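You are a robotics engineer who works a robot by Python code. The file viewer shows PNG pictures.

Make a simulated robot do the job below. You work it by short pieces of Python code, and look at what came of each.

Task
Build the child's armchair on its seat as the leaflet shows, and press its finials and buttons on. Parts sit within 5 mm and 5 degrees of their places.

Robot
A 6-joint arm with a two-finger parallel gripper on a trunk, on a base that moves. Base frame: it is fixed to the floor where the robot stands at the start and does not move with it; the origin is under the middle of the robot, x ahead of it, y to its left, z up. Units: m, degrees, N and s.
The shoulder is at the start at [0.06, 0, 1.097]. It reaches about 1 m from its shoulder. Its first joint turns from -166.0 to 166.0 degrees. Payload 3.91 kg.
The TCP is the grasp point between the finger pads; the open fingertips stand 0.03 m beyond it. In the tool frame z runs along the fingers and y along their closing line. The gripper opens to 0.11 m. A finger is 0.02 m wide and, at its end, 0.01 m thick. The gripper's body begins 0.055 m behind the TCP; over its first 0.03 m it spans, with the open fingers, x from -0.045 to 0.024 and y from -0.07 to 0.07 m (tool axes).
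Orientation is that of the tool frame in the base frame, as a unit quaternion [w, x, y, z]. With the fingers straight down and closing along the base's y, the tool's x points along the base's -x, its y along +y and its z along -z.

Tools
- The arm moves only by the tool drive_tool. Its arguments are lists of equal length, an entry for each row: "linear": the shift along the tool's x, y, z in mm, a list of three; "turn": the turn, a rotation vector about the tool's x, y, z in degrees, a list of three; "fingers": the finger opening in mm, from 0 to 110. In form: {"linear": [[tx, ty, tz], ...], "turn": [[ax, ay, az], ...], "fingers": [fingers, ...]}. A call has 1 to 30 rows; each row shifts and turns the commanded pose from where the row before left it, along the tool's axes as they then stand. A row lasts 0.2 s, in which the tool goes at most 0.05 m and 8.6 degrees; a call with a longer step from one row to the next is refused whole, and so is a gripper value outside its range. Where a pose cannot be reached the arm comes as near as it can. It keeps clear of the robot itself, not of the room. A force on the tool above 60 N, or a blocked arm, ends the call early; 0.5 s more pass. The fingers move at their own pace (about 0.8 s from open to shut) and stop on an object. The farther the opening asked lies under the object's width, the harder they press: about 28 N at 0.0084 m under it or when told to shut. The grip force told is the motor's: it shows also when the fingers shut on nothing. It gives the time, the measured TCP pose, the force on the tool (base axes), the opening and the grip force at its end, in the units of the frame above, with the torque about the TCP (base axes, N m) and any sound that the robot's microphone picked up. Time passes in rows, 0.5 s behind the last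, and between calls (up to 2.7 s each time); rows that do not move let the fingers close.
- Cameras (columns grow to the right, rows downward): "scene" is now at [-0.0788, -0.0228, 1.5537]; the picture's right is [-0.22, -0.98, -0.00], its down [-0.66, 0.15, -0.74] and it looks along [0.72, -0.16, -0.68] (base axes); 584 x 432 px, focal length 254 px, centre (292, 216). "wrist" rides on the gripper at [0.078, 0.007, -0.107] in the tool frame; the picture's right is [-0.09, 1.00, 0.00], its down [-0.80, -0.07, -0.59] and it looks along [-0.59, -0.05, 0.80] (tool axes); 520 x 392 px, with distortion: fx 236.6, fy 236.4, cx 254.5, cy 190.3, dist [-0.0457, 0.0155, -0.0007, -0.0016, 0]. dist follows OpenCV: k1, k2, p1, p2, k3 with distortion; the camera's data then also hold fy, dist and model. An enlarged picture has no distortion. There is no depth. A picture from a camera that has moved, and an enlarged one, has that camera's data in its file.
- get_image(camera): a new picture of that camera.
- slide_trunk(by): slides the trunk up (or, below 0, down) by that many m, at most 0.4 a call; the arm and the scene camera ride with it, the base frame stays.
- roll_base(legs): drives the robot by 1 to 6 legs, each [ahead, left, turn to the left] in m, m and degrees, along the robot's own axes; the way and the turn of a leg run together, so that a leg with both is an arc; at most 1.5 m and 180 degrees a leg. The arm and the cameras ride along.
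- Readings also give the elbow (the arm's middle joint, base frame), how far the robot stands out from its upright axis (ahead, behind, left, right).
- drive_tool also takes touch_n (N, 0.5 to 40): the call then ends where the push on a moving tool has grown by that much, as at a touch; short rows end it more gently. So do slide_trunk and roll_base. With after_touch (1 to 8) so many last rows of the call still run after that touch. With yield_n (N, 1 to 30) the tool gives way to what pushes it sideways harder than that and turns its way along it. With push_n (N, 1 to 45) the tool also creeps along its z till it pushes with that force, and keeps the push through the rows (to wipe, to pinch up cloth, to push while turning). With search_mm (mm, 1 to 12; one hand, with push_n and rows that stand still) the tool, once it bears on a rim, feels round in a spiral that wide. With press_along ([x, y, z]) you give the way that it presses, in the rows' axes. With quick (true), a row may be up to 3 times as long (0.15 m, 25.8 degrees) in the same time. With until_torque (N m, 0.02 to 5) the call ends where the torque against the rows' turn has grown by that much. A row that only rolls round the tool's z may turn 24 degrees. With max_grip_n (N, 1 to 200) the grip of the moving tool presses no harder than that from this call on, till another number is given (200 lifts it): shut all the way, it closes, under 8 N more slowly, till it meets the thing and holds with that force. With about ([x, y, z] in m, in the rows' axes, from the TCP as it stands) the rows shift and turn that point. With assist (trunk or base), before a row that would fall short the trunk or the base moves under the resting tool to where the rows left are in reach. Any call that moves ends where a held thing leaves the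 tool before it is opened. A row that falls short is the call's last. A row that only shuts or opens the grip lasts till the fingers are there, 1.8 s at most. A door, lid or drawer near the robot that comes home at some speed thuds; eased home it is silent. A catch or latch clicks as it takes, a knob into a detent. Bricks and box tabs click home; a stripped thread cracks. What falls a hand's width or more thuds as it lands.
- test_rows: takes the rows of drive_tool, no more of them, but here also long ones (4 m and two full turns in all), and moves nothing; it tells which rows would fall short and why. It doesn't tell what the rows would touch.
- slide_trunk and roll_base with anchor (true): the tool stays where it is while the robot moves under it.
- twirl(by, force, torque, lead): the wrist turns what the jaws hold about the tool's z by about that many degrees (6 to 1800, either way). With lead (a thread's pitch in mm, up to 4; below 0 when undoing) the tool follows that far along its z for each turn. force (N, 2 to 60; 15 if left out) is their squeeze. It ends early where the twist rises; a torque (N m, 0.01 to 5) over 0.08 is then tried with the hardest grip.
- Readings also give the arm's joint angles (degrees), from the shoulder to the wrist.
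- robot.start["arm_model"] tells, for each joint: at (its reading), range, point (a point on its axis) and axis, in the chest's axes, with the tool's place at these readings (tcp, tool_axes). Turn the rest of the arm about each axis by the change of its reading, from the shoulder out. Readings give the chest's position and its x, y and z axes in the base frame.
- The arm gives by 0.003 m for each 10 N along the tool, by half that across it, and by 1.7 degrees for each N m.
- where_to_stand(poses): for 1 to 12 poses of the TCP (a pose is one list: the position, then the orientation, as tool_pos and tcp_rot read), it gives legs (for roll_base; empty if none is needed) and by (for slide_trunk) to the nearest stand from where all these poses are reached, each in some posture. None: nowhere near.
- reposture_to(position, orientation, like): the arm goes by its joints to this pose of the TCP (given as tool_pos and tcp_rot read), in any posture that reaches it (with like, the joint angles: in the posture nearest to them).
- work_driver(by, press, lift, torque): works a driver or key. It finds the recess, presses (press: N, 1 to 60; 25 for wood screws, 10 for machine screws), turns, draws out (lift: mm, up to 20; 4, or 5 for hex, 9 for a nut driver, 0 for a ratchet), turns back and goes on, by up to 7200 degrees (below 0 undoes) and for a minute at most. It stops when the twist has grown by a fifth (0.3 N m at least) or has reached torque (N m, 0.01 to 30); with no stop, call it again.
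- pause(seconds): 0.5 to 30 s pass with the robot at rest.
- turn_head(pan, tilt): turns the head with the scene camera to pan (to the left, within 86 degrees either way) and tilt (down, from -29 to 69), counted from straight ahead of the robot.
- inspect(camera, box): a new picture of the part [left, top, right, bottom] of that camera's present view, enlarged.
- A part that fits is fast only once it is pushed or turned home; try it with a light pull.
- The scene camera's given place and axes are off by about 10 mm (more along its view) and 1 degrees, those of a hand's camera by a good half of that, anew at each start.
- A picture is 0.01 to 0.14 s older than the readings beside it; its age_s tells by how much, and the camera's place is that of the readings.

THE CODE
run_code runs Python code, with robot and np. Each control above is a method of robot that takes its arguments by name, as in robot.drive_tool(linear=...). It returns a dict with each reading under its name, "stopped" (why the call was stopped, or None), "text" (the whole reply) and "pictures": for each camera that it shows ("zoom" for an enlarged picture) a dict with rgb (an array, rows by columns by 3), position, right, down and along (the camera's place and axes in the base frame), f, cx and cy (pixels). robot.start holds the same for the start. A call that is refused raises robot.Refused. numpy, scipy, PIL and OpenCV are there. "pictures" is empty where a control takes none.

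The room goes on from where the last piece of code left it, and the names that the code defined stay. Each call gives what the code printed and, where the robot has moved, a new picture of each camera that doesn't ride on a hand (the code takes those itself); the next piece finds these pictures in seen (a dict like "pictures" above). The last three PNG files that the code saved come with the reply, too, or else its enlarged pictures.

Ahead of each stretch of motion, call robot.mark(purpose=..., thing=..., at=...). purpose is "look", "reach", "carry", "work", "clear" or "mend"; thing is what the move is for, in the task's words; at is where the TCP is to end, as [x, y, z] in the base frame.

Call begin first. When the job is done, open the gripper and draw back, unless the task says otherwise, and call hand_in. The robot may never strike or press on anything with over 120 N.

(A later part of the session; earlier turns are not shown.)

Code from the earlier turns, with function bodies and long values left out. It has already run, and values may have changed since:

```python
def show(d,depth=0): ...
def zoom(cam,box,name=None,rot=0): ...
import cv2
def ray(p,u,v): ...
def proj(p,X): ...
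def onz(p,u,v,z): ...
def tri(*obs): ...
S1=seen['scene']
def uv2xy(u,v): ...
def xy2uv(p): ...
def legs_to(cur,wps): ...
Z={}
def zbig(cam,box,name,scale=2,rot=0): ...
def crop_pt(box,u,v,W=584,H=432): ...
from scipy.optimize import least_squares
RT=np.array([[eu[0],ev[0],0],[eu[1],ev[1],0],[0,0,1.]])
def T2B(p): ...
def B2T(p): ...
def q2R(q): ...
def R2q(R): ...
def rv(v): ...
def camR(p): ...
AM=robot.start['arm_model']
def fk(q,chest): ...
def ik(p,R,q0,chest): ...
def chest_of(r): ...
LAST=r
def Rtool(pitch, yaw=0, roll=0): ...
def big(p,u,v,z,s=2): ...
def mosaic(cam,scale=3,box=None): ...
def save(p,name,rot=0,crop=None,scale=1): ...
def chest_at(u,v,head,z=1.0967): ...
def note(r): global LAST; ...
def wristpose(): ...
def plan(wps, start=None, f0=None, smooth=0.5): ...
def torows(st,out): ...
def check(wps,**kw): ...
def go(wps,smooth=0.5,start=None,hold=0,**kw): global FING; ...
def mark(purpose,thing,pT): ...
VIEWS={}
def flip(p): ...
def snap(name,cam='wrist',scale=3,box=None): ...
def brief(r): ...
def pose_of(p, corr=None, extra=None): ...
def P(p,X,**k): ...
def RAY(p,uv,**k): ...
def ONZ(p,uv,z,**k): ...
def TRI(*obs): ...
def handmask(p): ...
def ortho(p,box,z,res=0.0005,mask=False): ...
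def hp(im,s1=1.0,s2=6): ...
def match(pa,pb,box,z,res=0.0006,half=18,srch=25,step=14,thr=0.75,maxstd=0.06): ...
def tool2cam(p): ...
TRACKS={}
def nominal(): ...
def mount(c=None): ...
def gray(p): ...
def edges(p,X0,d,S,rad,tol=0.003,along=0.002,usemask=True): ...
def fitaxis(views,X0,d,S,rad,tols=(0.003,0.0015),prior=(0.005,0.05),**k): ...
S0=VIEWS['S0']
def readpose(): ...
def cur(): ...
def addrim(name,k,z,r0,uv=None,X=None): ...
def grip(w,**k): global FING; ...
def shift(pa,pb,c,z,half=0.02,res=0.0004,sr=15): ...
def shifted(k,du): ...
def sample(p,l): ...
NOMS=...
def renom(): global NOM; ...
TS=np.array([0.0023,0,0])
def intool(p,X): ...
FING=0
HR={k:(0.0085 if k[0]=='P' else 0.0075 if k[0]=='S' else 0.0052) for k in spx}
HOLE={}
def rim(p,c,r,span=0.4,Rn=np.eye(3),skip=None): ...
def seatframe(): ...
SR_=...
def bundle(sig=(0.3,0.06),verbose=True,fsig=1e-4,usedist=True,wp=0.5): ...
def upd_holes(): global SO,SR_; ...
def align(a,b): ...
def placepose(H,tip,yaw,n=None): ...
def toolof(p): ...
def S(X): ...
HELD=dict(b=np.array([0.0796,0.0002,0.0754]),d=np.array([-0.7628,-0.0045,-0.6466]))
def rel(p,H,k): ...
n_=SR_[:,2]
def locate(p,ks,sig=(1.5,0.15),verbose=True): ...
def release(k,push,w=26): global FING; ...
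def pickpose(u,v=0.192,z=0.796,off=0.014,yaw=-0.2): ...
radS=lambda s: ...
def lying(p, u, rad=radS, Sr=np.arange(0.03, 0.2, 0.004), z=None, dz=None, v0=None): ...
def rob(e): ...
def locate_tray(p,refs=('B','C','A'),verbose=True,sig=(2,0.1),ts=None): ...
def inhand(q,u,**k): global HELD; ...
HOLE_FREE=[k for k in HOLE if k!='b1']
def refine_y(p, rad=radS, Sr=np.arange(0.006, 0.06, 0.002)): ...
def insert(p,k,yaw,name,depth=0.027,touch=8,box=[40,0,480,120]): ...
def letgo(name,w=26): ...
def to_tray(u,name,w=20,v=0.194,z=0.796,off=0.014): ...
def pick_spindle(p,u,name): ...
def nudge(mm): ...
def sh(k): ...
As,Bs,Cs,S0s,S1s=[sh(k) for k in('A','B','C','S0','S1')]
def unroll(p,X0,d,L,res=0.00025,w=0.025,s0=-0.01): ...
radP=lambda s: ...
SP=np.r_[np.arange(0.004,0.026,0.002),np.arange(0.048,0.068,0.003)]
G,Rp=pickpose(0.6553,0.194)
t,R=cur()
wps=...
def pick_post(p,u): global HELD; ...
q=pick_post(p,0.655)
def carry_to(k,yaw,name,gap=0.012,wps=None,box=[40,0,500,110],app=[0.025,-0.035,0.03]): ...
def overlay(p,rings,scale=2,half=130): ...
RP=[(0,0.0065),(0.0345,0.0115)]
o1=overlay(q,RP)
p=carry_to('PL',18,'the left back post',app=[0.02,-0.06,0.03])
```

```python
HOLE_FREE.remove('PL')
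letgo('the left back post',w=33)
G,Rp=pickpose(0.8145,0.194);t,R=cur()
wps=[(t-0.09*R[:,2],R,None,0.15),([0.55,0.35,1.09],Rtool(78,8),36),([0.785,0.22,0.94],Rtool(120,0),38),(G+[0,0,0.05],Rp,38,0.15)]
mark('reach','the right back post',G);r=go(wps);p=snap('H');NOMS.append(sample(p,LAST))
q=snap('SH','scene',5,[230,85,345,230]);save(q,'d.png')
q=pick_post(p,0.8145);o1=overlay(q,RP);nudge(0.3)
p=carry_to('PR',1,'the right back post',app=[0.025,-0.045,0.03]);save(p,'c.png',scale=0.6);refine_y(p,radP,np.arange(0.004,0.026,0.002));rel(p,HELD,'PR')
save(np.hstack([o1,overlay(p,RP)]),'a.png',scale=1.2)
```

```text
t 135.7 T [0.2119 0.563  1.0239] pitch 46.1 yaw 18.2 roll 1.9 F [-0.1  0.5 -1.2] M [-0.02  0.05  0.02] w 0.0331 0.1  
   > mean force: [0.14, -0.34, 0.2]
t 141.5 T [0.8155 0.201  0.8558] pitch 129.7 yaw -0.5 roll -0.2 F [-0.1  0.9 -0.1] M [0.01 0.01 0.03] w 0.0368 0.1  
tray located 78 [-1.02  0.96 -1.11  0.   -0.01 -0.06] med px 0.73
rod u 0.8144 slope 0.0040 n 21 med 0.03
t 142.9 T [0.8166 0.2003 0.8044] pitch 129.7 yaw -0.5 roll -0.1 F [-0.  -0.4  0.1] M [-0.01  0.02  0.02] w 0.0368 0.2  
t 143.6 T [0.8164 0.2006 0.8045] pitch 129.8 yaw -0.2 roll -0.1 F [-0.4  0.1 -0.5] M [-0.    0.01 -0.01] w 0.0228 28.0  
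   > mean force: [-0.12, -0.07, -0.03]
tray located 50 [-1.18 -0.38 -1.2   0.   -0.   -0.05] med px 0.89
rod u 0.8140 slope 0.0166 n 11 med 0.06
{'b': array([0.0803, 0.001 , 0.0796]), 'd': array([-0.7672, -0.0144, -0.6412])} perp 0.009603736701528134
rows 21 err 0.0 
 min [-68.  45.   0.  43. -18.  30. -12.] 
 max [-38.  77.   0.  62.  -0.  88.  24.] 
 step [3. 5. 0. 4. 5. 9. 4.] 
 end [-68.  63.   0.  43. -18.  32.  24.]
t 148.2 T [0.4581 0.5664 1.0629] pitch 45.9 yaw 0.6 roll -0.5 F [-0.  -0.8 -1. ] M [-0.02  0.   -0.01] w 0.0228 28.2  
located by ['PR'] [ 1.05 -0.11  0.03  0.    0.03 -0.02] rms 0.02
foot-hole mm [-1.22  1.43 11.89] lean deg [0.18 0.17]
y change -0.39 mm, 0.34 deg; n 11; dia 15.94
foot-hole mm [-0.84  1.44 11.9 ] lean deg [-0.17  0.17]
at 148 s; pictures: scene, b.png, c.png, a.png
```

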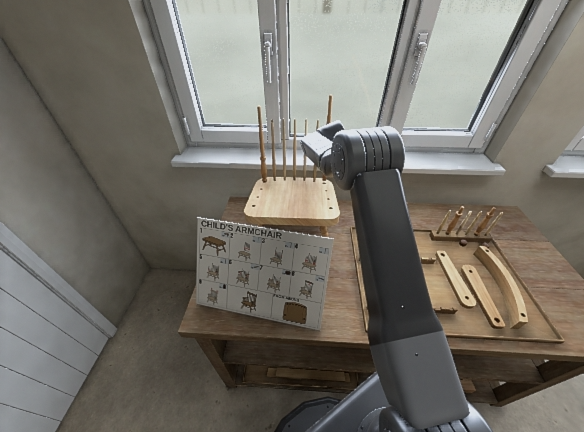

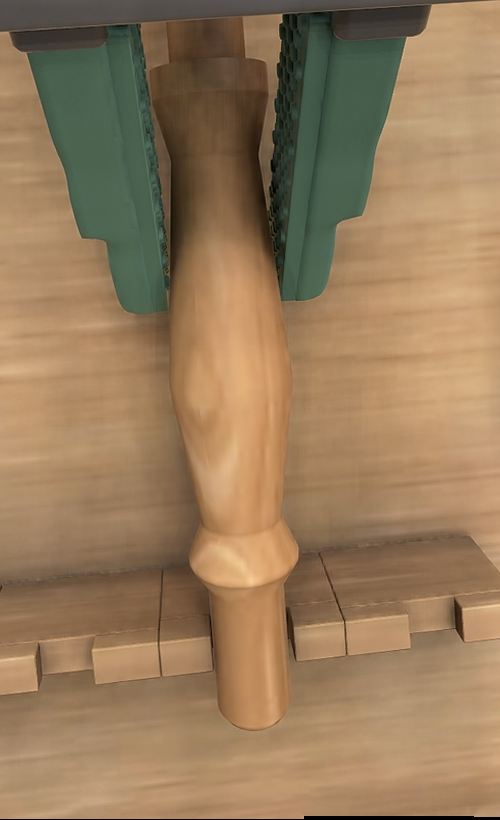

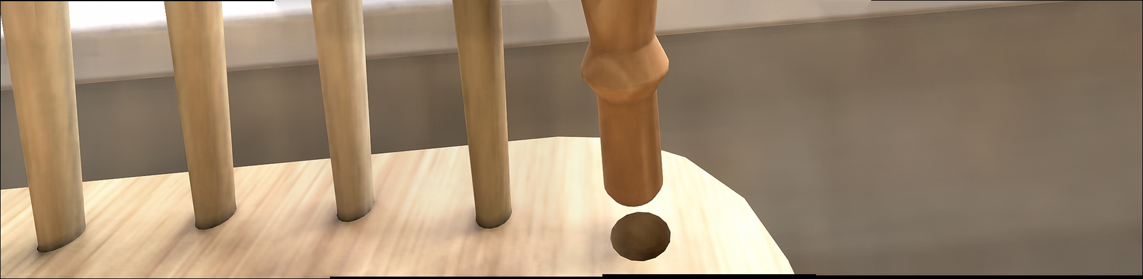

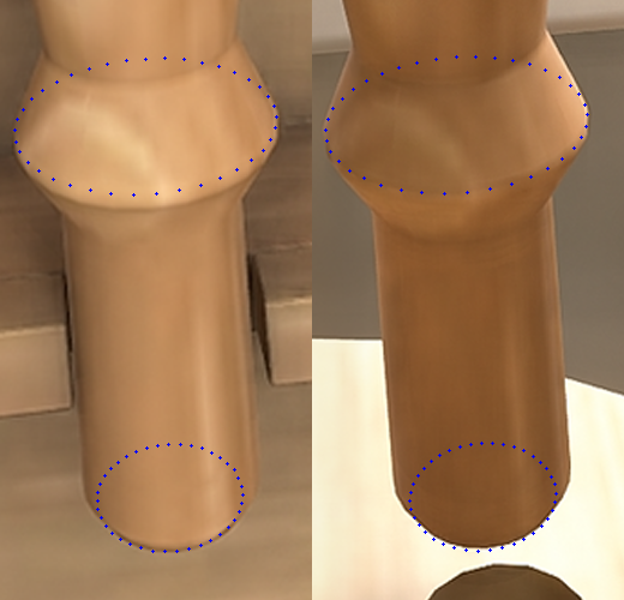

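```python
nudge(-0.4)
e=insert(p,'PR',1,'the right back post')
ZR=dict(Z['rack']);ZR['cam']='scene';ZR['extra']=S0['extra'];ZR['position']=np.array(ZR['position'])+RT@TS
feet=[(204,493),(323,497),(440,502),(560,507),(679,512),(798,515)];tops=[(345,200),(502,152),(603,208),(731,212),(893,163),(991,220)]
for zt in(0.79,0.792):
  for a,b in zip(feet,tops):
    X=ONZ(ZR,np.array(a)/2,zt);o,d=RAY(ZR,np.array(b)/2);s=((X-o)[:2]@d[:2])/(d[:2]@d[:2]);Y=o+d*s;print(X,Y)
for uv in[(158,528),(131,585),(884,553),(847,611),(128,457)]: print(uv,ONZ(ZR,np.array(uv)/2,0.7665),ONZ(ZR,np.array(uv)/2,0.792))
```

```text
t 151.5 T [0.4592 0.5598 1.0254] pitch 45.5 yaw 1.2 roll -0.5 F [-0.6  0.5  1.3] M [0.07 0.05 0.03] w 0.0228 27.5 STOP: stopped in row 13: the force on the tool changed by as much as was asked; the commanded pose now lies on the row's line, as far along as the tool got
   > stopped in row 13: the force on the tool changed by as much as was asked; the commanded pose now lies on the row's line, as far along as the tool got
no holes seen
foot-hole mm [ -0.94  -0.   -26.01] lean deg [-0.16 -0.25]
[0.935  0.4358 0.79  ] [0.9347 0.436  0.9145]
[0.9733 0.4357 0.79  ] [0.9731 0.4357 0.9346]
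[1.0106 0.435  0.79  ] [1.0105 0.435  0.9149]
[1.0487 0.4343 0.79  ] [1.0481 0.4348 0.9148]
[1.0863 0.4337 0.79  ] [1.0856 0.4343 0.9354]
[1.1242 0.434  0.79  ] [1.1239 0.4342 0.9148]
[0.9337 0.4337 0.792 ] [0.9334 0.4339 0.9162]
[0.9718 0.4336 0.792 ] [0.9717 0.4336 0.9363]
[1.009  0.4329 0.792 ] [1.009  0.4329 0.9165]
[1.047  0.4322 0.792 ] [1.0464 0.4327 0.9165]
[1.0845 0.4316 0.792 ] [1.0838 0.4322 0.9371]
[1.1224 0.4319 0.792 ] [1.1221 0.4321 0.9165]
(158, 528) [0.9302 0.4428 0.7665] [0.9134 0.4166 0.792 ]
(131, 585) [0.9128 0.4155 0.7665] [0.8966 0.3901 0.792 ]
(884, 553) [1.1662 0.4416 0.7665] [1.1418 0.4154 0.792 ]
(847, 611) [1.1414 0.4139 0.7665] [1.1178 0.3886 0.792 ]
(128, 457) [0.931  0.4773 0.7665] [0.9142 0.45   0.792 ]
at 152 s; pictures: scene, a.png
```

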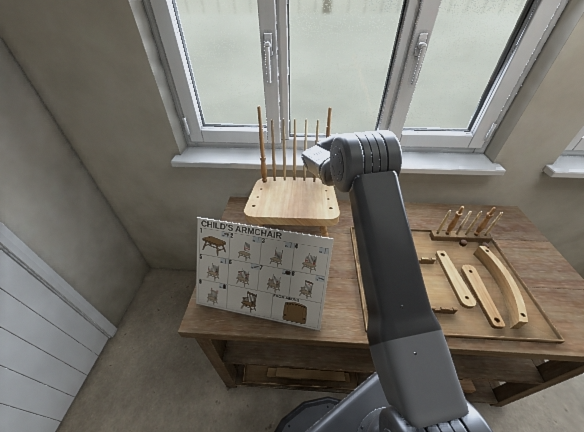

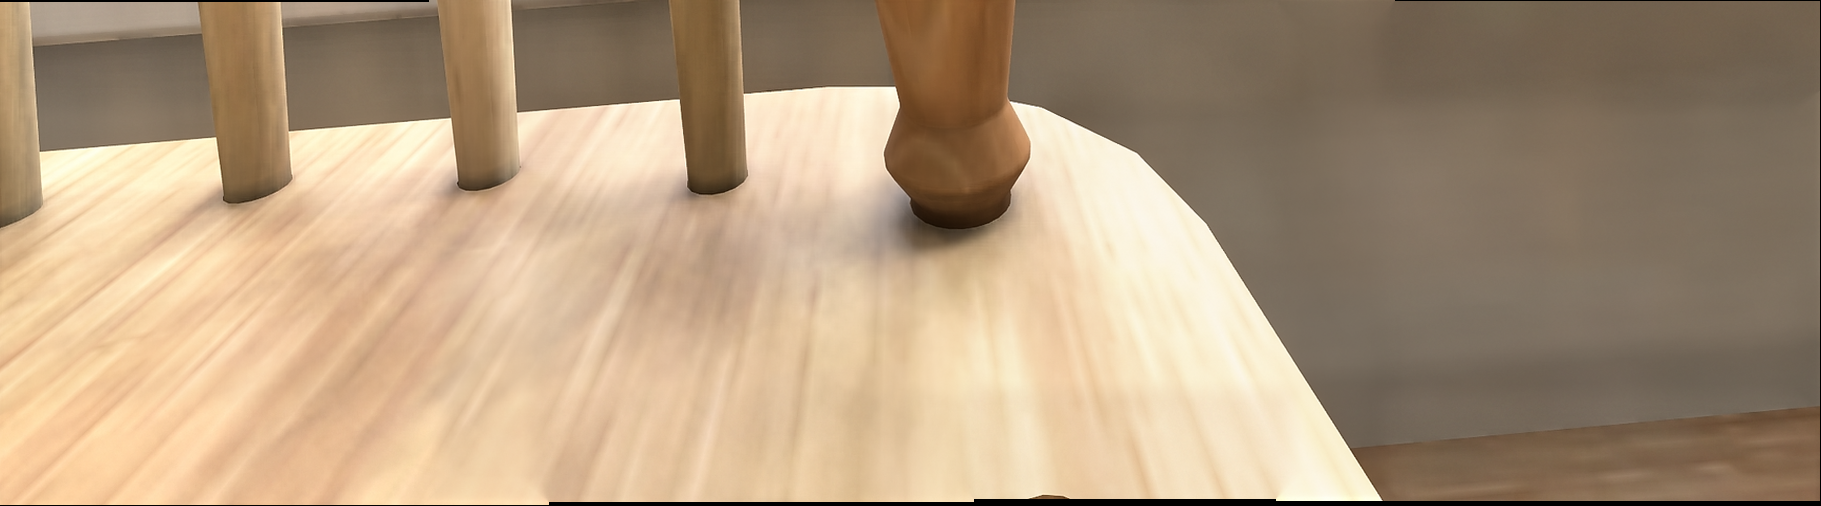

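```python
HOLE_FREE.remove('PR')
S1o=dict(S1);S1o['cam']='scene';S1o['cx']-=.5;S1o['cy']-=.5
print('leaflet top',TRI((S1o,(52,207)),(S0,(97,228))),TRI((S1o,(98,297)),(S0,(97,228))),TRI((S1o,(52,207)),(S0,(610,304))))
letgo('the right back post',w=30)
t,R=cur()
wps=[(t-0.08*R[:,2],R,None,0.15),([0.62,0.44,1.06],Rtool(52,-18),26),([0.80,0.37,0.95],Rtool(55,-42),22)]
check(wps);mark('reach','short arm spindle 1',[0.9335,0.422,0.875]);r=go(wps)
p=snap('J');NOMS.append(sample(p,LAST));save(p,'a.png')
q=snap('SJ','scene',5,[230,85,345,230]);save(q,'b.png')
```

```text
leaflet top (array([0.1468, 0.1466, 1.1626]), [47.22, 47.22]) (array([0.0519, 0.2415, 1.0184]), [3.33, 3.33]) (array([0.4658, 0.1696, 1.0203]), [3.43, 3.43])
t 152.6 T [0.4596 0.5609 1.0255] pitch 45.6 yaw 1.2 roll -0.4 F [-0.8  0.9  0. ] M [-0.02 -0.02  0.  ] w 0.0299 0.1  
   > mean force: [-0.21, -0.09, 0.14]
rows 15 err 0.0 
 min [-69.  49.   0.  47. -56.  20.  27.] 
 max [-42.  64.   0.  82. -20.  27.  80.] 
 step [3. 4. 0. 4. 5. 2. 7.] 
 end [-42.  56.   0.  82. -56.  20.  80.]
t 156.1 T [0.8025 0.3692 0.9513] pitch 55.3 yaw -42.1 roll 0.1 F [ 0.   0.8 -0.7] M [-0.02  0.02 -0.03] w 0.0231 0.0
at 156 s; pictures: scene, a.png, b.png
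```

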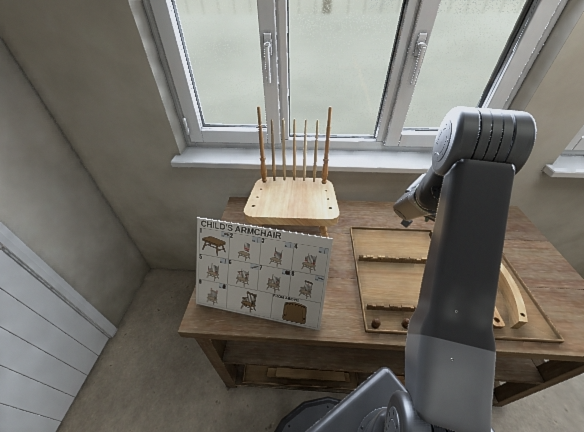

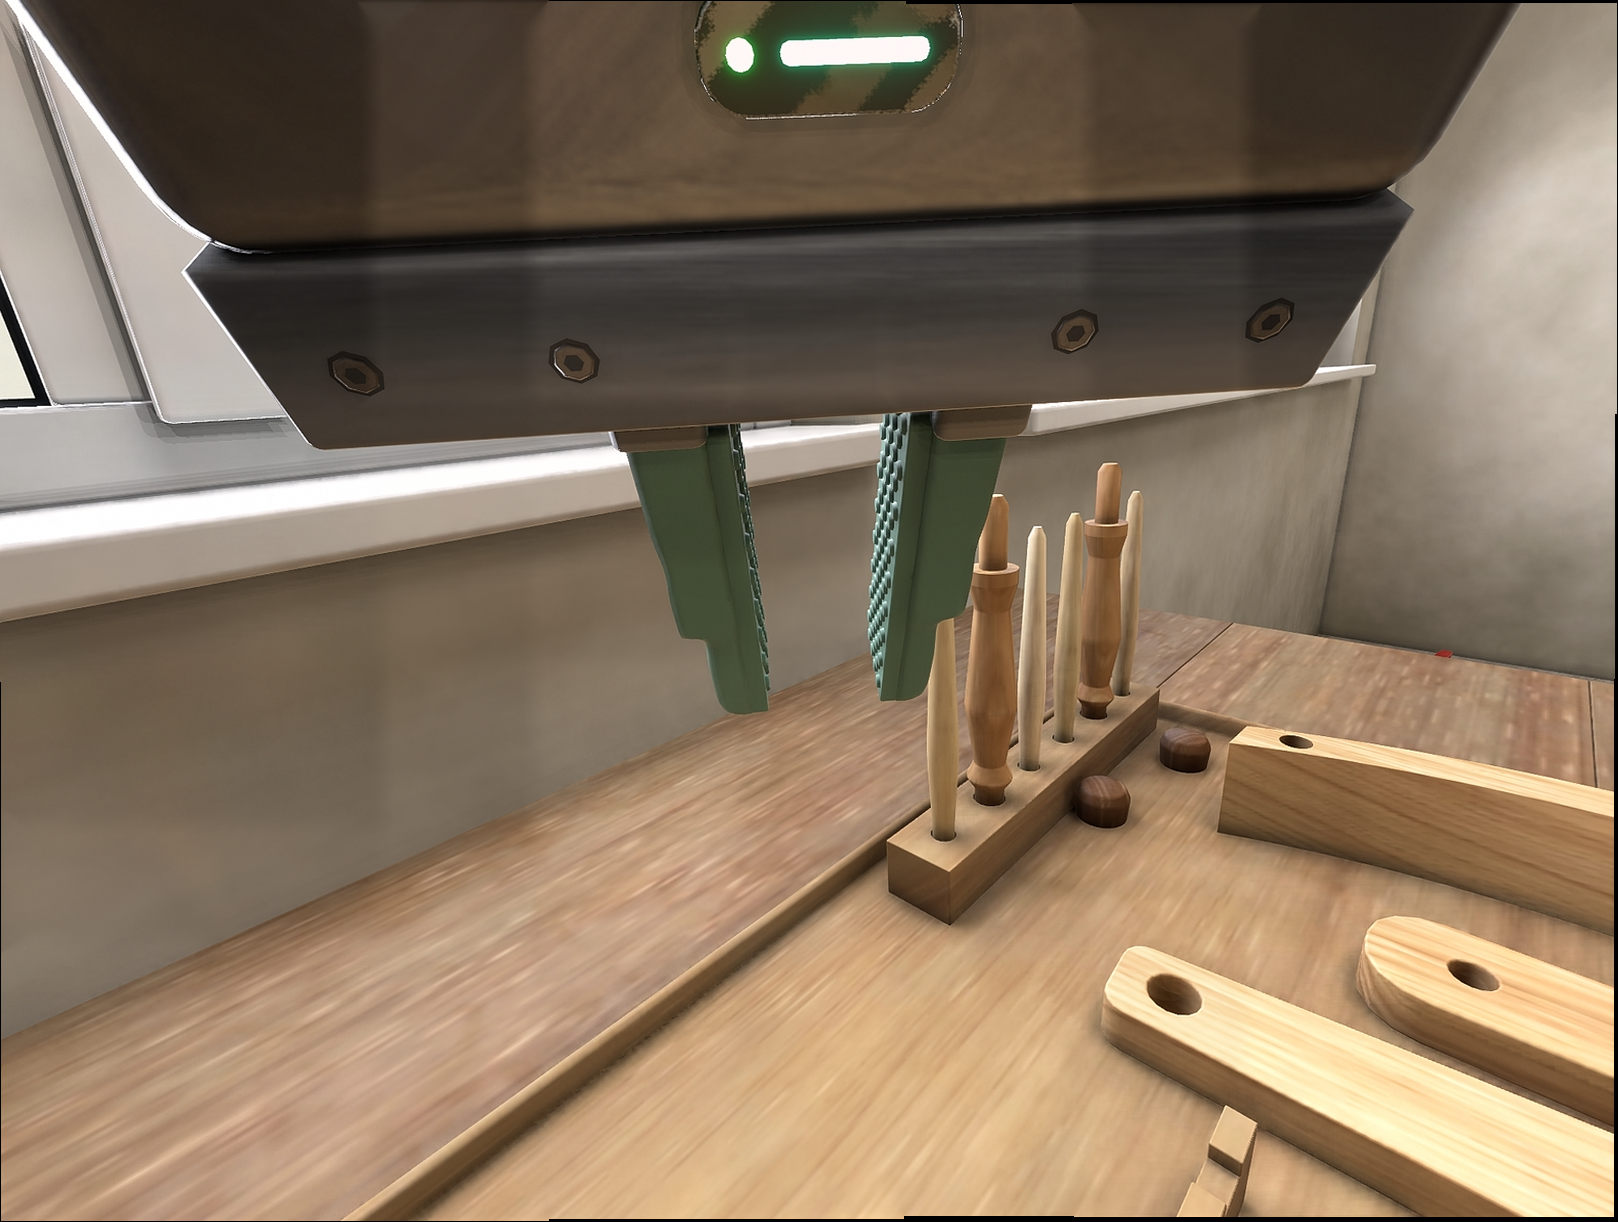

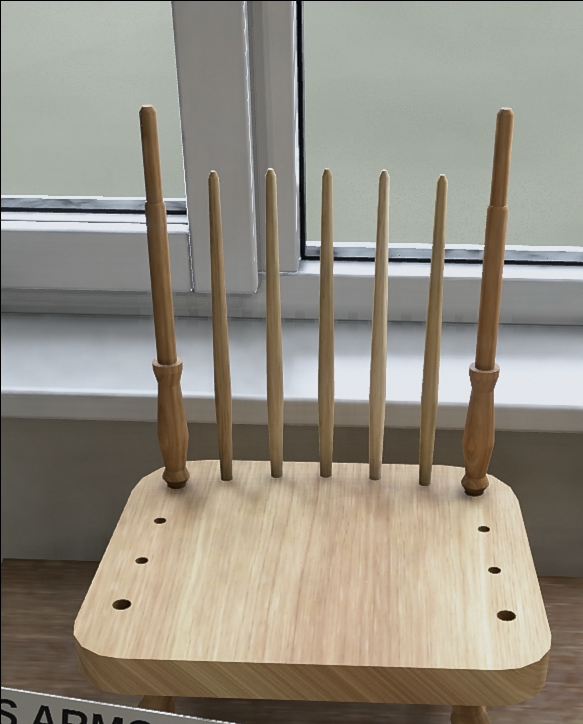

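```python
J=VIEWS['J']
def standpose(X,pitch=45,yaw=-8,off=0.014):
    R=Rtool(pitch,yaw);return np.array(X)-off*R[:,2],R
G,Rs=standpose([0.9335,0.4325,0.866])
back=np.array([-np.sin(np.radians(8)),-np.cos(np.radians(8)),0])
wps=[(G+0.085*back+[-0.02,0,0.03],Rtool(47,-15),20),(G+0.05*back+[0,0,0.012],Rs,20,0.12)]
check(wps);r=go(wps)
K=snap('K');NOMS.append(sample(K,LAST));save(K,'a.png')
```

```text
rows 8 err 0.0 
 min [ -41.   56.    0.   76. -133.  -18.   27.] 
 max [-22.  67.   0.  84. -27.  18. 134.] 
 step [ 11.   3.   0.   3. 106.  12. 107.] 
 end [-22.  67.   0.  76. -74. -18.  56.]
t 157.9 T [0.8501 0.3543 0.9282] pitch 51.2 yaw -28.3 roll 0.5 F [-1.1 -0.2  0.1] M [ 0.01 -0.01 -0.04] w 0.0197 0.0  
   > out of reach, approached as far as the arm can: row 4 (row 4: the arm can't take that pose from this posture; short by 0.029 m and 7.0 degrees)
at 158 s; pictures: scene, a.png
```

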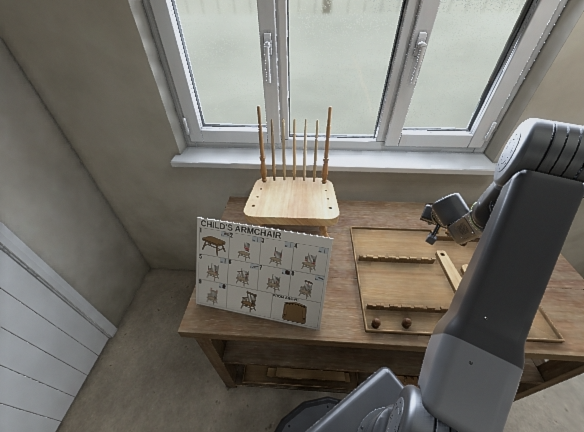

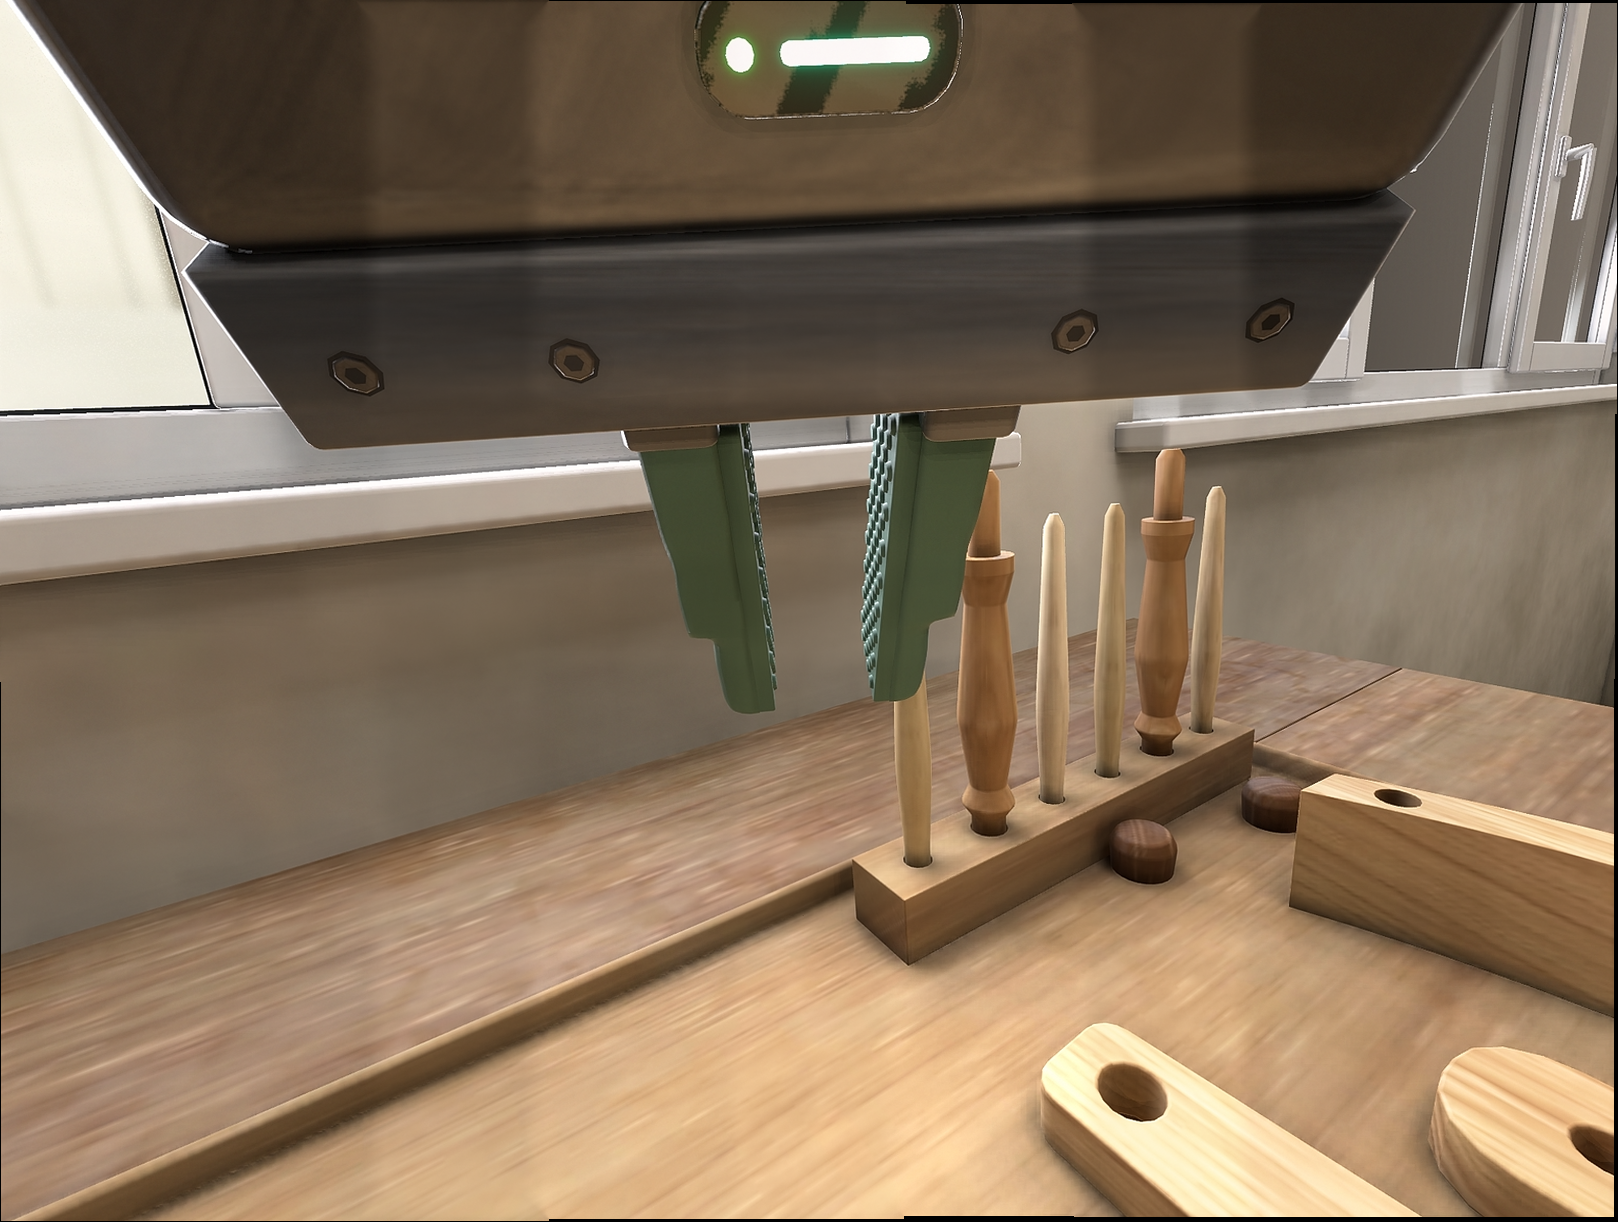

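```python
print(LAST['joint angles'])
def check(wps,lim=16,**kw):
    st,out=plan(wps,**kw);q=LAST['joint angles'];ch=chest_of(LAST);Qs=[];E=[]
    for p,R,f in out:
        q,e=ik(T2B(p),RT@R,q,ch);Qs.append(q);E.append(e)
    Qs=np.array(Qs);stp=np.abs(np.diff(np.r_[[LAST['joint angles']],Qs],axis=0)).max(0)
    rg=np.array(AM['range']);ok=max(E)<0.5 and stp.max()<lim and (Qs>=rg[:,0]-.01).all() and (Qs<=rg[:,1]+.01).all() and Qs[:,3].min()>8
    print('OK' if ok else 'BAD','rows',len(out),'err',round(max(E),2),'min',Qs.min(0).round().astype(int),'max',Qs.max(0).round().astype(int),'step',stp.round().astype(int),'end',Qs[-1].round().astype(int));return ok
TRK={n:TRI(*[(VIEWS[k],uv) for k,uv in TRACKS[n].items()])[0]+TS for n in['a1f','a1b','a2f','a2b','crn','crf']};print(TRK)
def locate_by(p,pts,sig=(1.5,0.12)):
    p['extra']=np.zeros(6);ob=[]
    for X,r0 in pts:
        uv=P(p,X);h,w=p['rgb'].shape[:2]
        if not(35<uv[0]<w-35 and 30<uv[1]<h-30): continue
        c,r1,e=rim(p,X,r0,span=0.6);c,r1,e=rim(p,c,r1,span=0.25)
        if e<0.15 and abs(r1/r0-1)<0.08: ob.append((X,P(p,c)))
    s=least_squares(lambda x:np.r_[np.concatenate([(P(p,X,extra=x)-uv)/0.5 for X,uv in ob]),x/np.repeat(sig,3)],np.zeros(6));p['extra']=s.x;print('located',len(ob),s.x.round(2),s.fun[:-6].std().round(2))
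TP=[(TRK['a1b'],0.0084),(TRK['a2f'],0.0066),(TRK['crf'],0.0067),(TRK['a1f'],0.0066),(TRK['a2b'],0.0084),(TRK['crn'],0.0067)]
locate_by(J,TP);locate_by(K,TP)
radSS=lambda s:np.interp(s,[0,0.028,0.06,0.14,0.146,0.15],[0.0049,0.0049,0.0065,0.004,0.004,0.002])
radST=lambda s:np.interp(s,[0,0.027,0.0345,0.041,0.072,0.118,0.130,0.1365,0.137,0.17],[0.0069,0.0069,0.0105,0.008,0.0118,0.0085,0.011,0.011,0.006,0.006])
ims=[];SAX=[]
for i,u in enumerate([0.9335,0.9716,1.009,1.047,1.0845,1.1224]):
    rad=radST if i in(1,4) else radSS
    X0,d,n,e_,rr=fitaxis([J,K,ZR,S0s],[u,0.4325,0.7665],[0,0,1],np.arange(0.046,0.116 if i in(1,4) else 0.14,0.004),rad,prior=(0.003,0.008),tols=(0.002,0.001));SAX.append((X0,d));print(i,X0,d,n,e_)
    if i in(2,3,4): ims.append(unroll(K,X0,d,0.18,res=0.0002,w=0.018))
save(np.vstack(ims),'a.png')
G,Rs=standpose([0.9335,0.4325,0.872],55,-8)
wps=[([0.875,0.35,0.925],Rtool(63,-24),20),(G+0.055*back+[0,0,0.015],Rs,20,0.1)]
check(wps)
```

```text
[-26.2, 57.3, 0.0, 83.3, -136.7, -0.5, 137.2]
{'a1f': array([0.9284, 0.1482, 0.7837]), 'a1b': array([0.9173, 0.3273, 0.7841]), 'a2f': array([0.9881, 0.255 , 0.7842]), 'a2b': array([0.9875, 0.0753, 0.7835]), 'crn': array([1.0478, 0.0792, 0.816 ]), 'crf': array([1.0665, 0.3275, 0.8157])}
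located 3 [ 0.72  0.86 -0.89 -0.1  -0.09 -0.04] 0.58
located 2 [ 1.14  1.28  0.07 -0.05 -0.02 -0.01] 0.15
0 [0.9324 0.4316 0.7665] [-0.0005  0.0013  1.    ] 70 0.131
1 [0.9695 0.4303 0.7665] [-0.002   0.0059  1.    ] 70 0.066
2 [1.008  0.4312 0.7665] [-0.007  -0.0051  1.    ] 96 0.06
3 [1.0453 0.4307 0.7665] [-0.0025 -0.0017  1.    ] 96 0.07
4 [1.0837 0.4314 0.7665] [ 0.0009 -0.0034  1.    ] 72 0.072
5 [1.1232 0.4326 0.7665] [-0.0192 -0.0189  0.9996] 96 0.078
BAD rows 8 err 0.0 min [ -36   57    0   59 -108    1  -40] max [-27  64   0  85  26  26 110] step [ 7  2  0  8 87 11 83] end [-27  64   0  59  26  26 -40]
at 158 s; pictures: a.png
```

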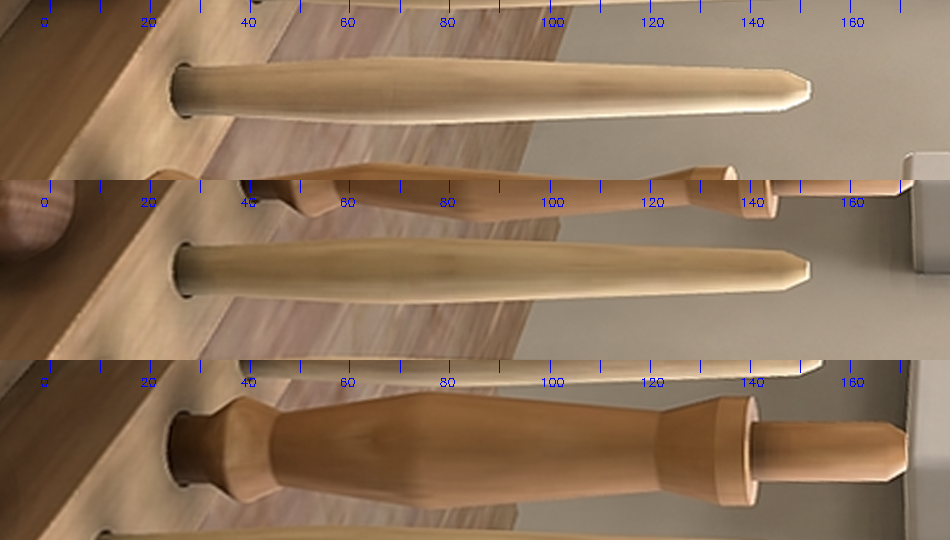

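```python
ch=chest_of(LAST);q0=np.array(LAST['joint angles'])
Pt=G+0.08*back+[0,0,0.03];Rt=Rtool(58,-10)
q1,e=ik(T2B(Pt),RT@Rt,[-27,64,0,59,26,26,-40],ch);print(q1,e)
for a in np.linspace(0,1,7):
    p_,R_,_=fk(q0+a*(q1-q0),ch);print(B2T(p_),B2T(p_+0.03*R_[:,2]),B2T(p_+R_@[0.1,0,-0.1]))
mark('mend','short arm spindle 1',Pt)
r=note(robot.reposture_to(position=[float(x) for x in T2B(Pt)],orientation=R2q(RT@Rt),like=[float(x) for x in q1]));brief(r);print(r['joint angles'])
L1=snap('L');NOMS.append(sample(L1,LAST));save(L1,'a.png',scale=0.8)
```

```text
[-26.8829  60.4601   0.      63.5212  21.0136  26.611  -33.9087] 2.796833118603312e-13
[0.8504 0.3571 0.927 ] [0.8592 0.3738 0.9036] [0.7837 0.2333 0.9421]
[0.9027 0.3744 0.957 ] [0.9141 0.3916 0.9353] [0.8331 0.2514 0.961 ]
[0.9503 0.3688 0.9715] [0.9639 0.3849 0.9501] [0.877  0.2479 0.9743]
[0.9805 0.3502 0.9674] [0.9946 0.3644 0.9451] [0.9063 0.2304 0.9788]
[0.9853 0.3323 0.949 ] [0.9975 0.3452 0.9248] [0.9175 0.2108 0.9741]
[0.9635 0.3281 0.9264] [0.9717 0.3413 0.9008] [0.9131 0.2008 0.9618]
[0.9212 0.3453 0.9135] [0.924 0.361 0.888] [0.8973 0.2096 0.9453]
t 161.9 T [0.9203 0.3466 0.9135] pitch 58.1 yaw -10.1 roll -0.1 F [-0.2 -0.1 -0.3] M [ 0.03  0.01 -0.02] w 0.0197 0.1  
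[-27.1, 60.6, 0.0, 63.3, 20.3, 26.6, -33.1]
at 162 s; pictures: scene, a.png
```

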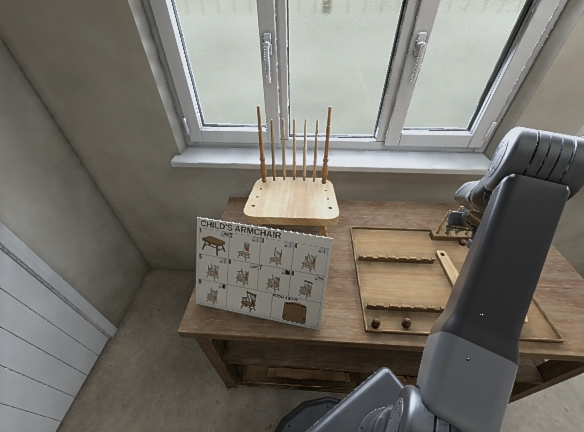

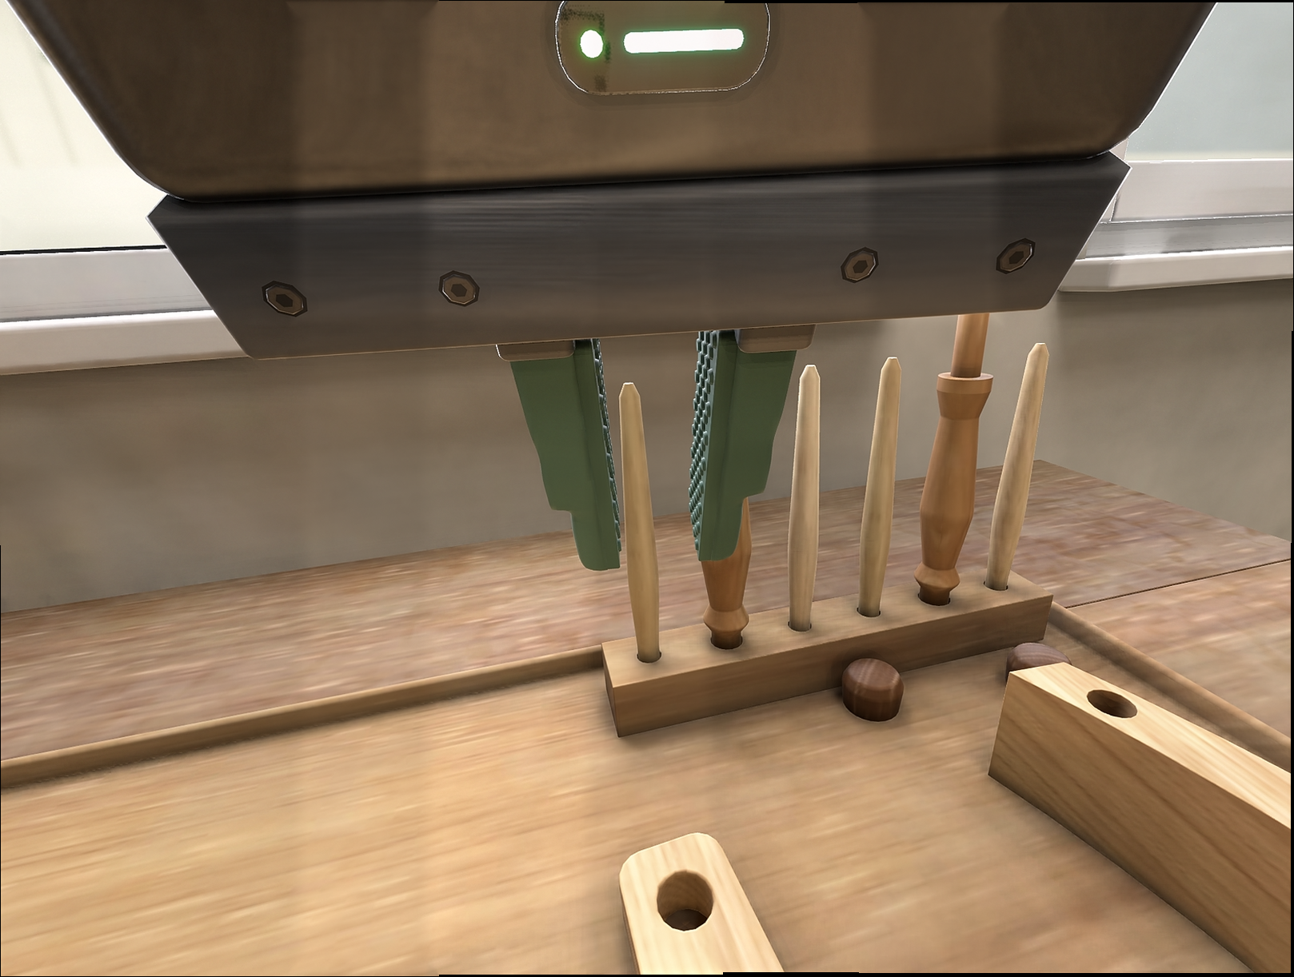

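```python
def rodpix(p,X0,d,Sr,rad,tol=0.002,usemask=True):
    out=[]
    for s,n,c,r in edges(p,X0,d,Sr,rad,tol,along=0.0015,usemask=usemask):
        if abs(r-rad(s))<0.0007: X=X0+s*d;out.append(P(p,X+n*(c-n@X)))
    return np.array(out).reshape(-1,2)
def rodres(p,uv,X0,d,x):
    o,dd=RAY(p,uv,extra=x);n=np.cross(dd,d);n/=np.linalg.norm(n,axis=1,keepdims=True);return n@(X0-o)
def locate_all(p,rods,pts,sig=(1.5,0.12),usemask=True,tols=(0.0035,0.0012)):
    p['extra']=np.zeros(6)
    for tol in tols:
        ob=[]
        for X,r0,*Rn in pts:
            uv=P(p,X);h,w=p['rgb'].shape[:2];Rn=Rn[0] if Rn else np.eye(3)
            if not(30<uv[0]<w-30 and 25<uv[1]<h-25) or (usemask and not handmask(p)[int(uv[1]),int(uv[0])]): continue
            c,r1,e=rim(p,X,r0,span=0.6,Rn=Rn);c,r1,e=rim(p,c,r1,span=0.25,Rn=Rn)
            if e<0.12 and abs(r1/r0-1)<0.08: ob.append((X,P(p,c)))
        rb=[(rodpix(p,X0,d,Sr,rad,tol,usemask),X0,d) for X0,d,Sr,rad in rods];rb=[x for x in rb if len(x[0])>2]
        def f(x): return np.concatenate([rob((P(p,X,extra=x)-uv)/(p['f']/1200)) for X,uv in ob]+[rob(rodres(p,uv,X0,d,x)/2.5e-4)*np.sqrt(2/len(uv)) for uv,X0,d in rb]+[x/np.repeat(sig,3)])
        s=least_squares(f,p['extra']);p['extra']=s.x
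    print('located: rims',len(ob),'rods',[len(x[0]) for x in rb],s.x.round(2),'cost',round(s.cost,1))
locate_by(L1,TP)
radSS=lambda s:np.interp(s,[0,0.028,0.07,0.144,0.15],[0.0049,0.0049,0.0065,0.004,0.002])
radST=lambda s:np.interp(s,[0,0.029,0.037,0.044,0.075,0.120,0.132,0.139,0.1395,0.17],[0.0069,0.0069,0.0102,0.008,0.0116,0.0083,0.0108,0.0108,0.006,0.006])
def SRr(i): return np.arange(0.048,0.116 if i in(1,4) else 0.14,0.004)
def RD(i): return radST if i in(1,4) else radSS
for i in range(6):
    X0,d,n,e_,rr=fitaxis([J,K,L1,ZR,S0s],SAX[i][0],[0,0,1],SRr(i),RD(i),prior=(0.003,0.01),tols=(0.002,0.001));SAX[i]=(X0,d);print(i,X0,d,n,e_)
STAND=[0,1,2,3,4,5]
def rods_rack(skip=None): return [(*SAX[i],SRr(i),RD(i)) for i in STAND if i!=skip]
def pick_stand(p,i,name,yaw=-8,w=20):
    global HELD
    X0,d=SAX[i];G,Rs=standpose(X0+d*(0.872-X0[2]),55,yaw);bk=-rv([0,0,yaw])@[0,1,0]
    wps=[(G+0.04*bk+[0,0,0.012],Rs,w,0.1),(G,Rs,w,0.06)];assert check(wps,start=toolof(p))
    mark('reach',name,G);r=go(wps,start=toolof(p),smooth=0.3)
    assert not r['stopped'] and np.linalg.norm(r['ft_force'])<3
    q=snap('grip0');locate_all(q,rods_rack(),TP);t,R=toolof(q);print('axis in tool',(X0+d*(0.872-X0[2])-t)@R)
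    y=float(((X0+d*(0.872-X0[2])-t)@R)[1]*1000)
    global FING
    if abs(y)>0.7: r=note(robot.drive_tool(linear=[[0,y,0],[0,0,0]],turn=[[0,0,0]]*2,fingers=[w,0]));FING=0;brief(r)
    else: r=grip(0)
    q=snap('grip');NOMS.append(sample(q,LAST));locate_all(q,rods_rack(i),TP);t,R=toolof(q)
    HELD=dict(b=(X0-t)@R,d=d@R);refine_y(q,RD(i),np.arange(0.046,0.085,0.002));print(HELD,'perp',HELD['b']@np.cross([0,1,0],HELD['d']));save(q,'b.png',scale=0.6);return q
q=pick_stand(L1,0,'short arm spindle 1')
```

```text
located 2 [ 0.56  0.93 -1.87 -0.04 -0.01 -0.07] 0.17
0 [0.9318 0.431  0.7665] [0.0006 0.0019 1.    ] 77 0.117
1 [0.9694 0.4303 0.7665] [0.0003 0.0068 1.    ] 73 0.066
2 [1.0075 0.4309 0.7665] [-0.0024 -0.0032  1.    ] 120 0.039
3 [1.0454 0.4307 0.7665] [-0.0037 -0.0027  1.    ] 120 0.083
4 [1.0832 0.4309 0.7665] [ 0.0025 -0.0012  1.    ] 85 0.084
5 [1.1222 0.4317 0.7665] [-0.0085 -0.0097  0.9999] 120 0.068
OK rows 9 err 0.0 min [-29  61   0  48  21  26 -37] max [-27  70   0  63  24  30 -33] step [0 2 0 3 1 1 1] end [-29  70   0  48  21  30 -33]
t 163.9 T [0.9304 0.4249 0.8836] pitch 55.2 yaw -8.3 roll 0.2 F [ 0.3  0.2 -0.3] M [-0.02 -0.01  0.02] w 0.0197 0.1  
located: rims 0 rods [17, 11, 24, 24, 15, 23] [ 0.5   0.51 -1.65 -0.01  0.   -0.02] cost 1.8
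axis in tool [-0.     -0.0002  0.0142]
t 164.6 T [0.9294 0.4232 0.8831] pitch 54.8 yaw -8.2 roll 0.3 F [0.5 0.8 1.2] M [-0.01  0.04  0.01] w 0.0111 27.9  
   > mean force: [-0.21, 0.18, 0.21]
located: rims 0 rods [12, 24, 24, 16, 24] [ 1.34  0.09 -0.53  0.    0.01 -0.  ] cost 1.4
numpy/_core/fromnumeric.py:3860: RuntimeWarning: Mean of empty slice.
  return _methods._mean(a, axis=axis, dtype=dtype,
numpy/_core/_methods.py:144: RuntimeWarning: invalid value encountered in scalar divide
  ret = ret.dtype.type(ret / rcount)
y change -0.21 mm, 0.29 deg; n 15; dia nan
{'b': array([ 0.0601, -0.0008,  0.1003]), 'd': array([-0.5778,  0.0099, -0.8161])} perp 0.008898046973403045
at 165 s; pictures: scene, b.png
```

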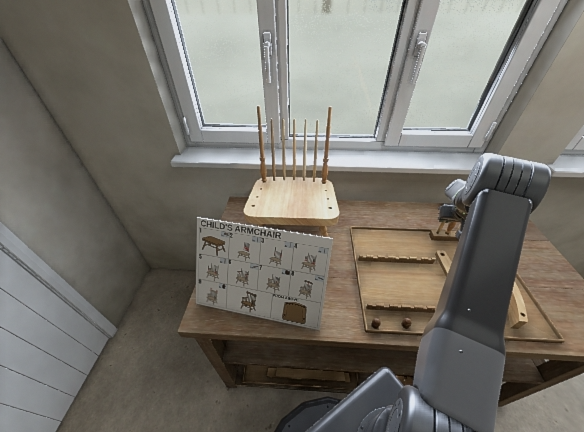

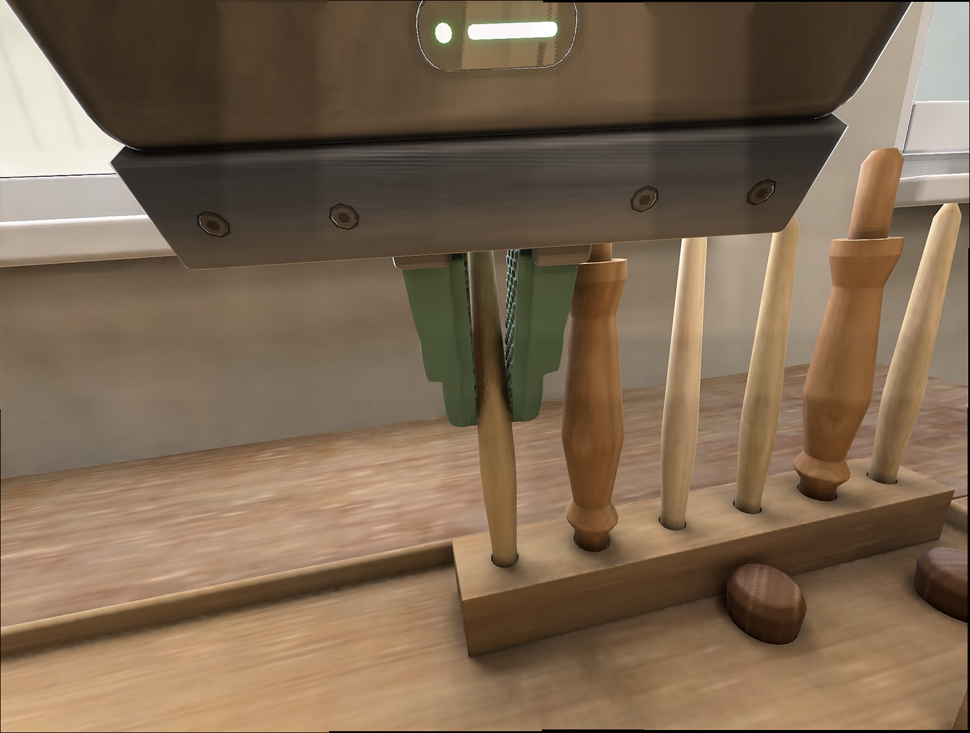

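```python
def carry_short(k,yaw,name,gap=0.012,via=None,app=[0.035,-0.015,0.025]):
    t,R=cur();tp,Rq=placepose(HELD,HOLE[k]+gap*n_,yaw)
    wps=[(t+[0,0,0.045],R,0,0.1),(t+[-0.06,-0.04,0.12],Rtool(60,-8),0)]+(via if via is not None else [([0.57,0.41,1.125],Rtool(62,yaw*0.4),0)])+[(tp+app,Rq,0),(tp,Rq,0,0.1)]
    assert check(wps);mark('carry',name,tp-(gap+0.027)*n_);r=go(wps)
    p=snap('pre');locate_all(p,rods_seat(),[(HOLE[h],HR[h]*0.96,SR_) for h in HOLE_FREE]);rel(p,HELD,k);return p
PLACED={k:(radS if k[0]=='b' else radP) for k in['b1','b2','b3','b4','b5','PL','PR']}
def rods_seat(): return [(HOLE[k]-0.0265*n_,n_,np.arange(0.032,0.06,0.003) if PLACED[k] in(radS,radSS) else np.arange(0.046,0.068,0.003),PLACED[k]) for k in PLACED]
STAND.remove(0)
p=carry_short('l1',18,'short arm spindle 1');refine_y(p,radSS,np.arange(0.006,0.07,0.002));rel(p,HELD,'l1')
save(p,'a.png',scale=0.7);save(overlay(p,[(0,0.0033),(0.003,0.0049)]),'b.png')
```

```text
OK rows 25 err 0.0 min [-84  42   0  16  -5  30 -33] max [-29  71   0  67  21  63  14] step [4 5 0 7 3 3 3] end [-84  71   0  16  -5  63  14]
t 170.6 T [0.2105 0.507  1.0694] pitch 60.3 yaw 18.0 roll 2.4 F [-0.2  0.2  0.1] M [ 0.01 -0.03  0.  ] w 0.0111 28.1  
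located: rims 1 rods [10, 10, 10, 10, 8] [ 0.73 -0.93 -0.15  0.02  0.03 -0.02] cost 2.3
foot-hole mm [1.93 0.53 9.05] lean deg [-0.08  0.04]
y change 0.49 mm, -0.31 deg; n 26; dia 9.80
foot-hole mm [1.46 0.38 9.06] lean deg [0.22 0.13]
at 171 s; pictures: scene, a.png, b.png
```

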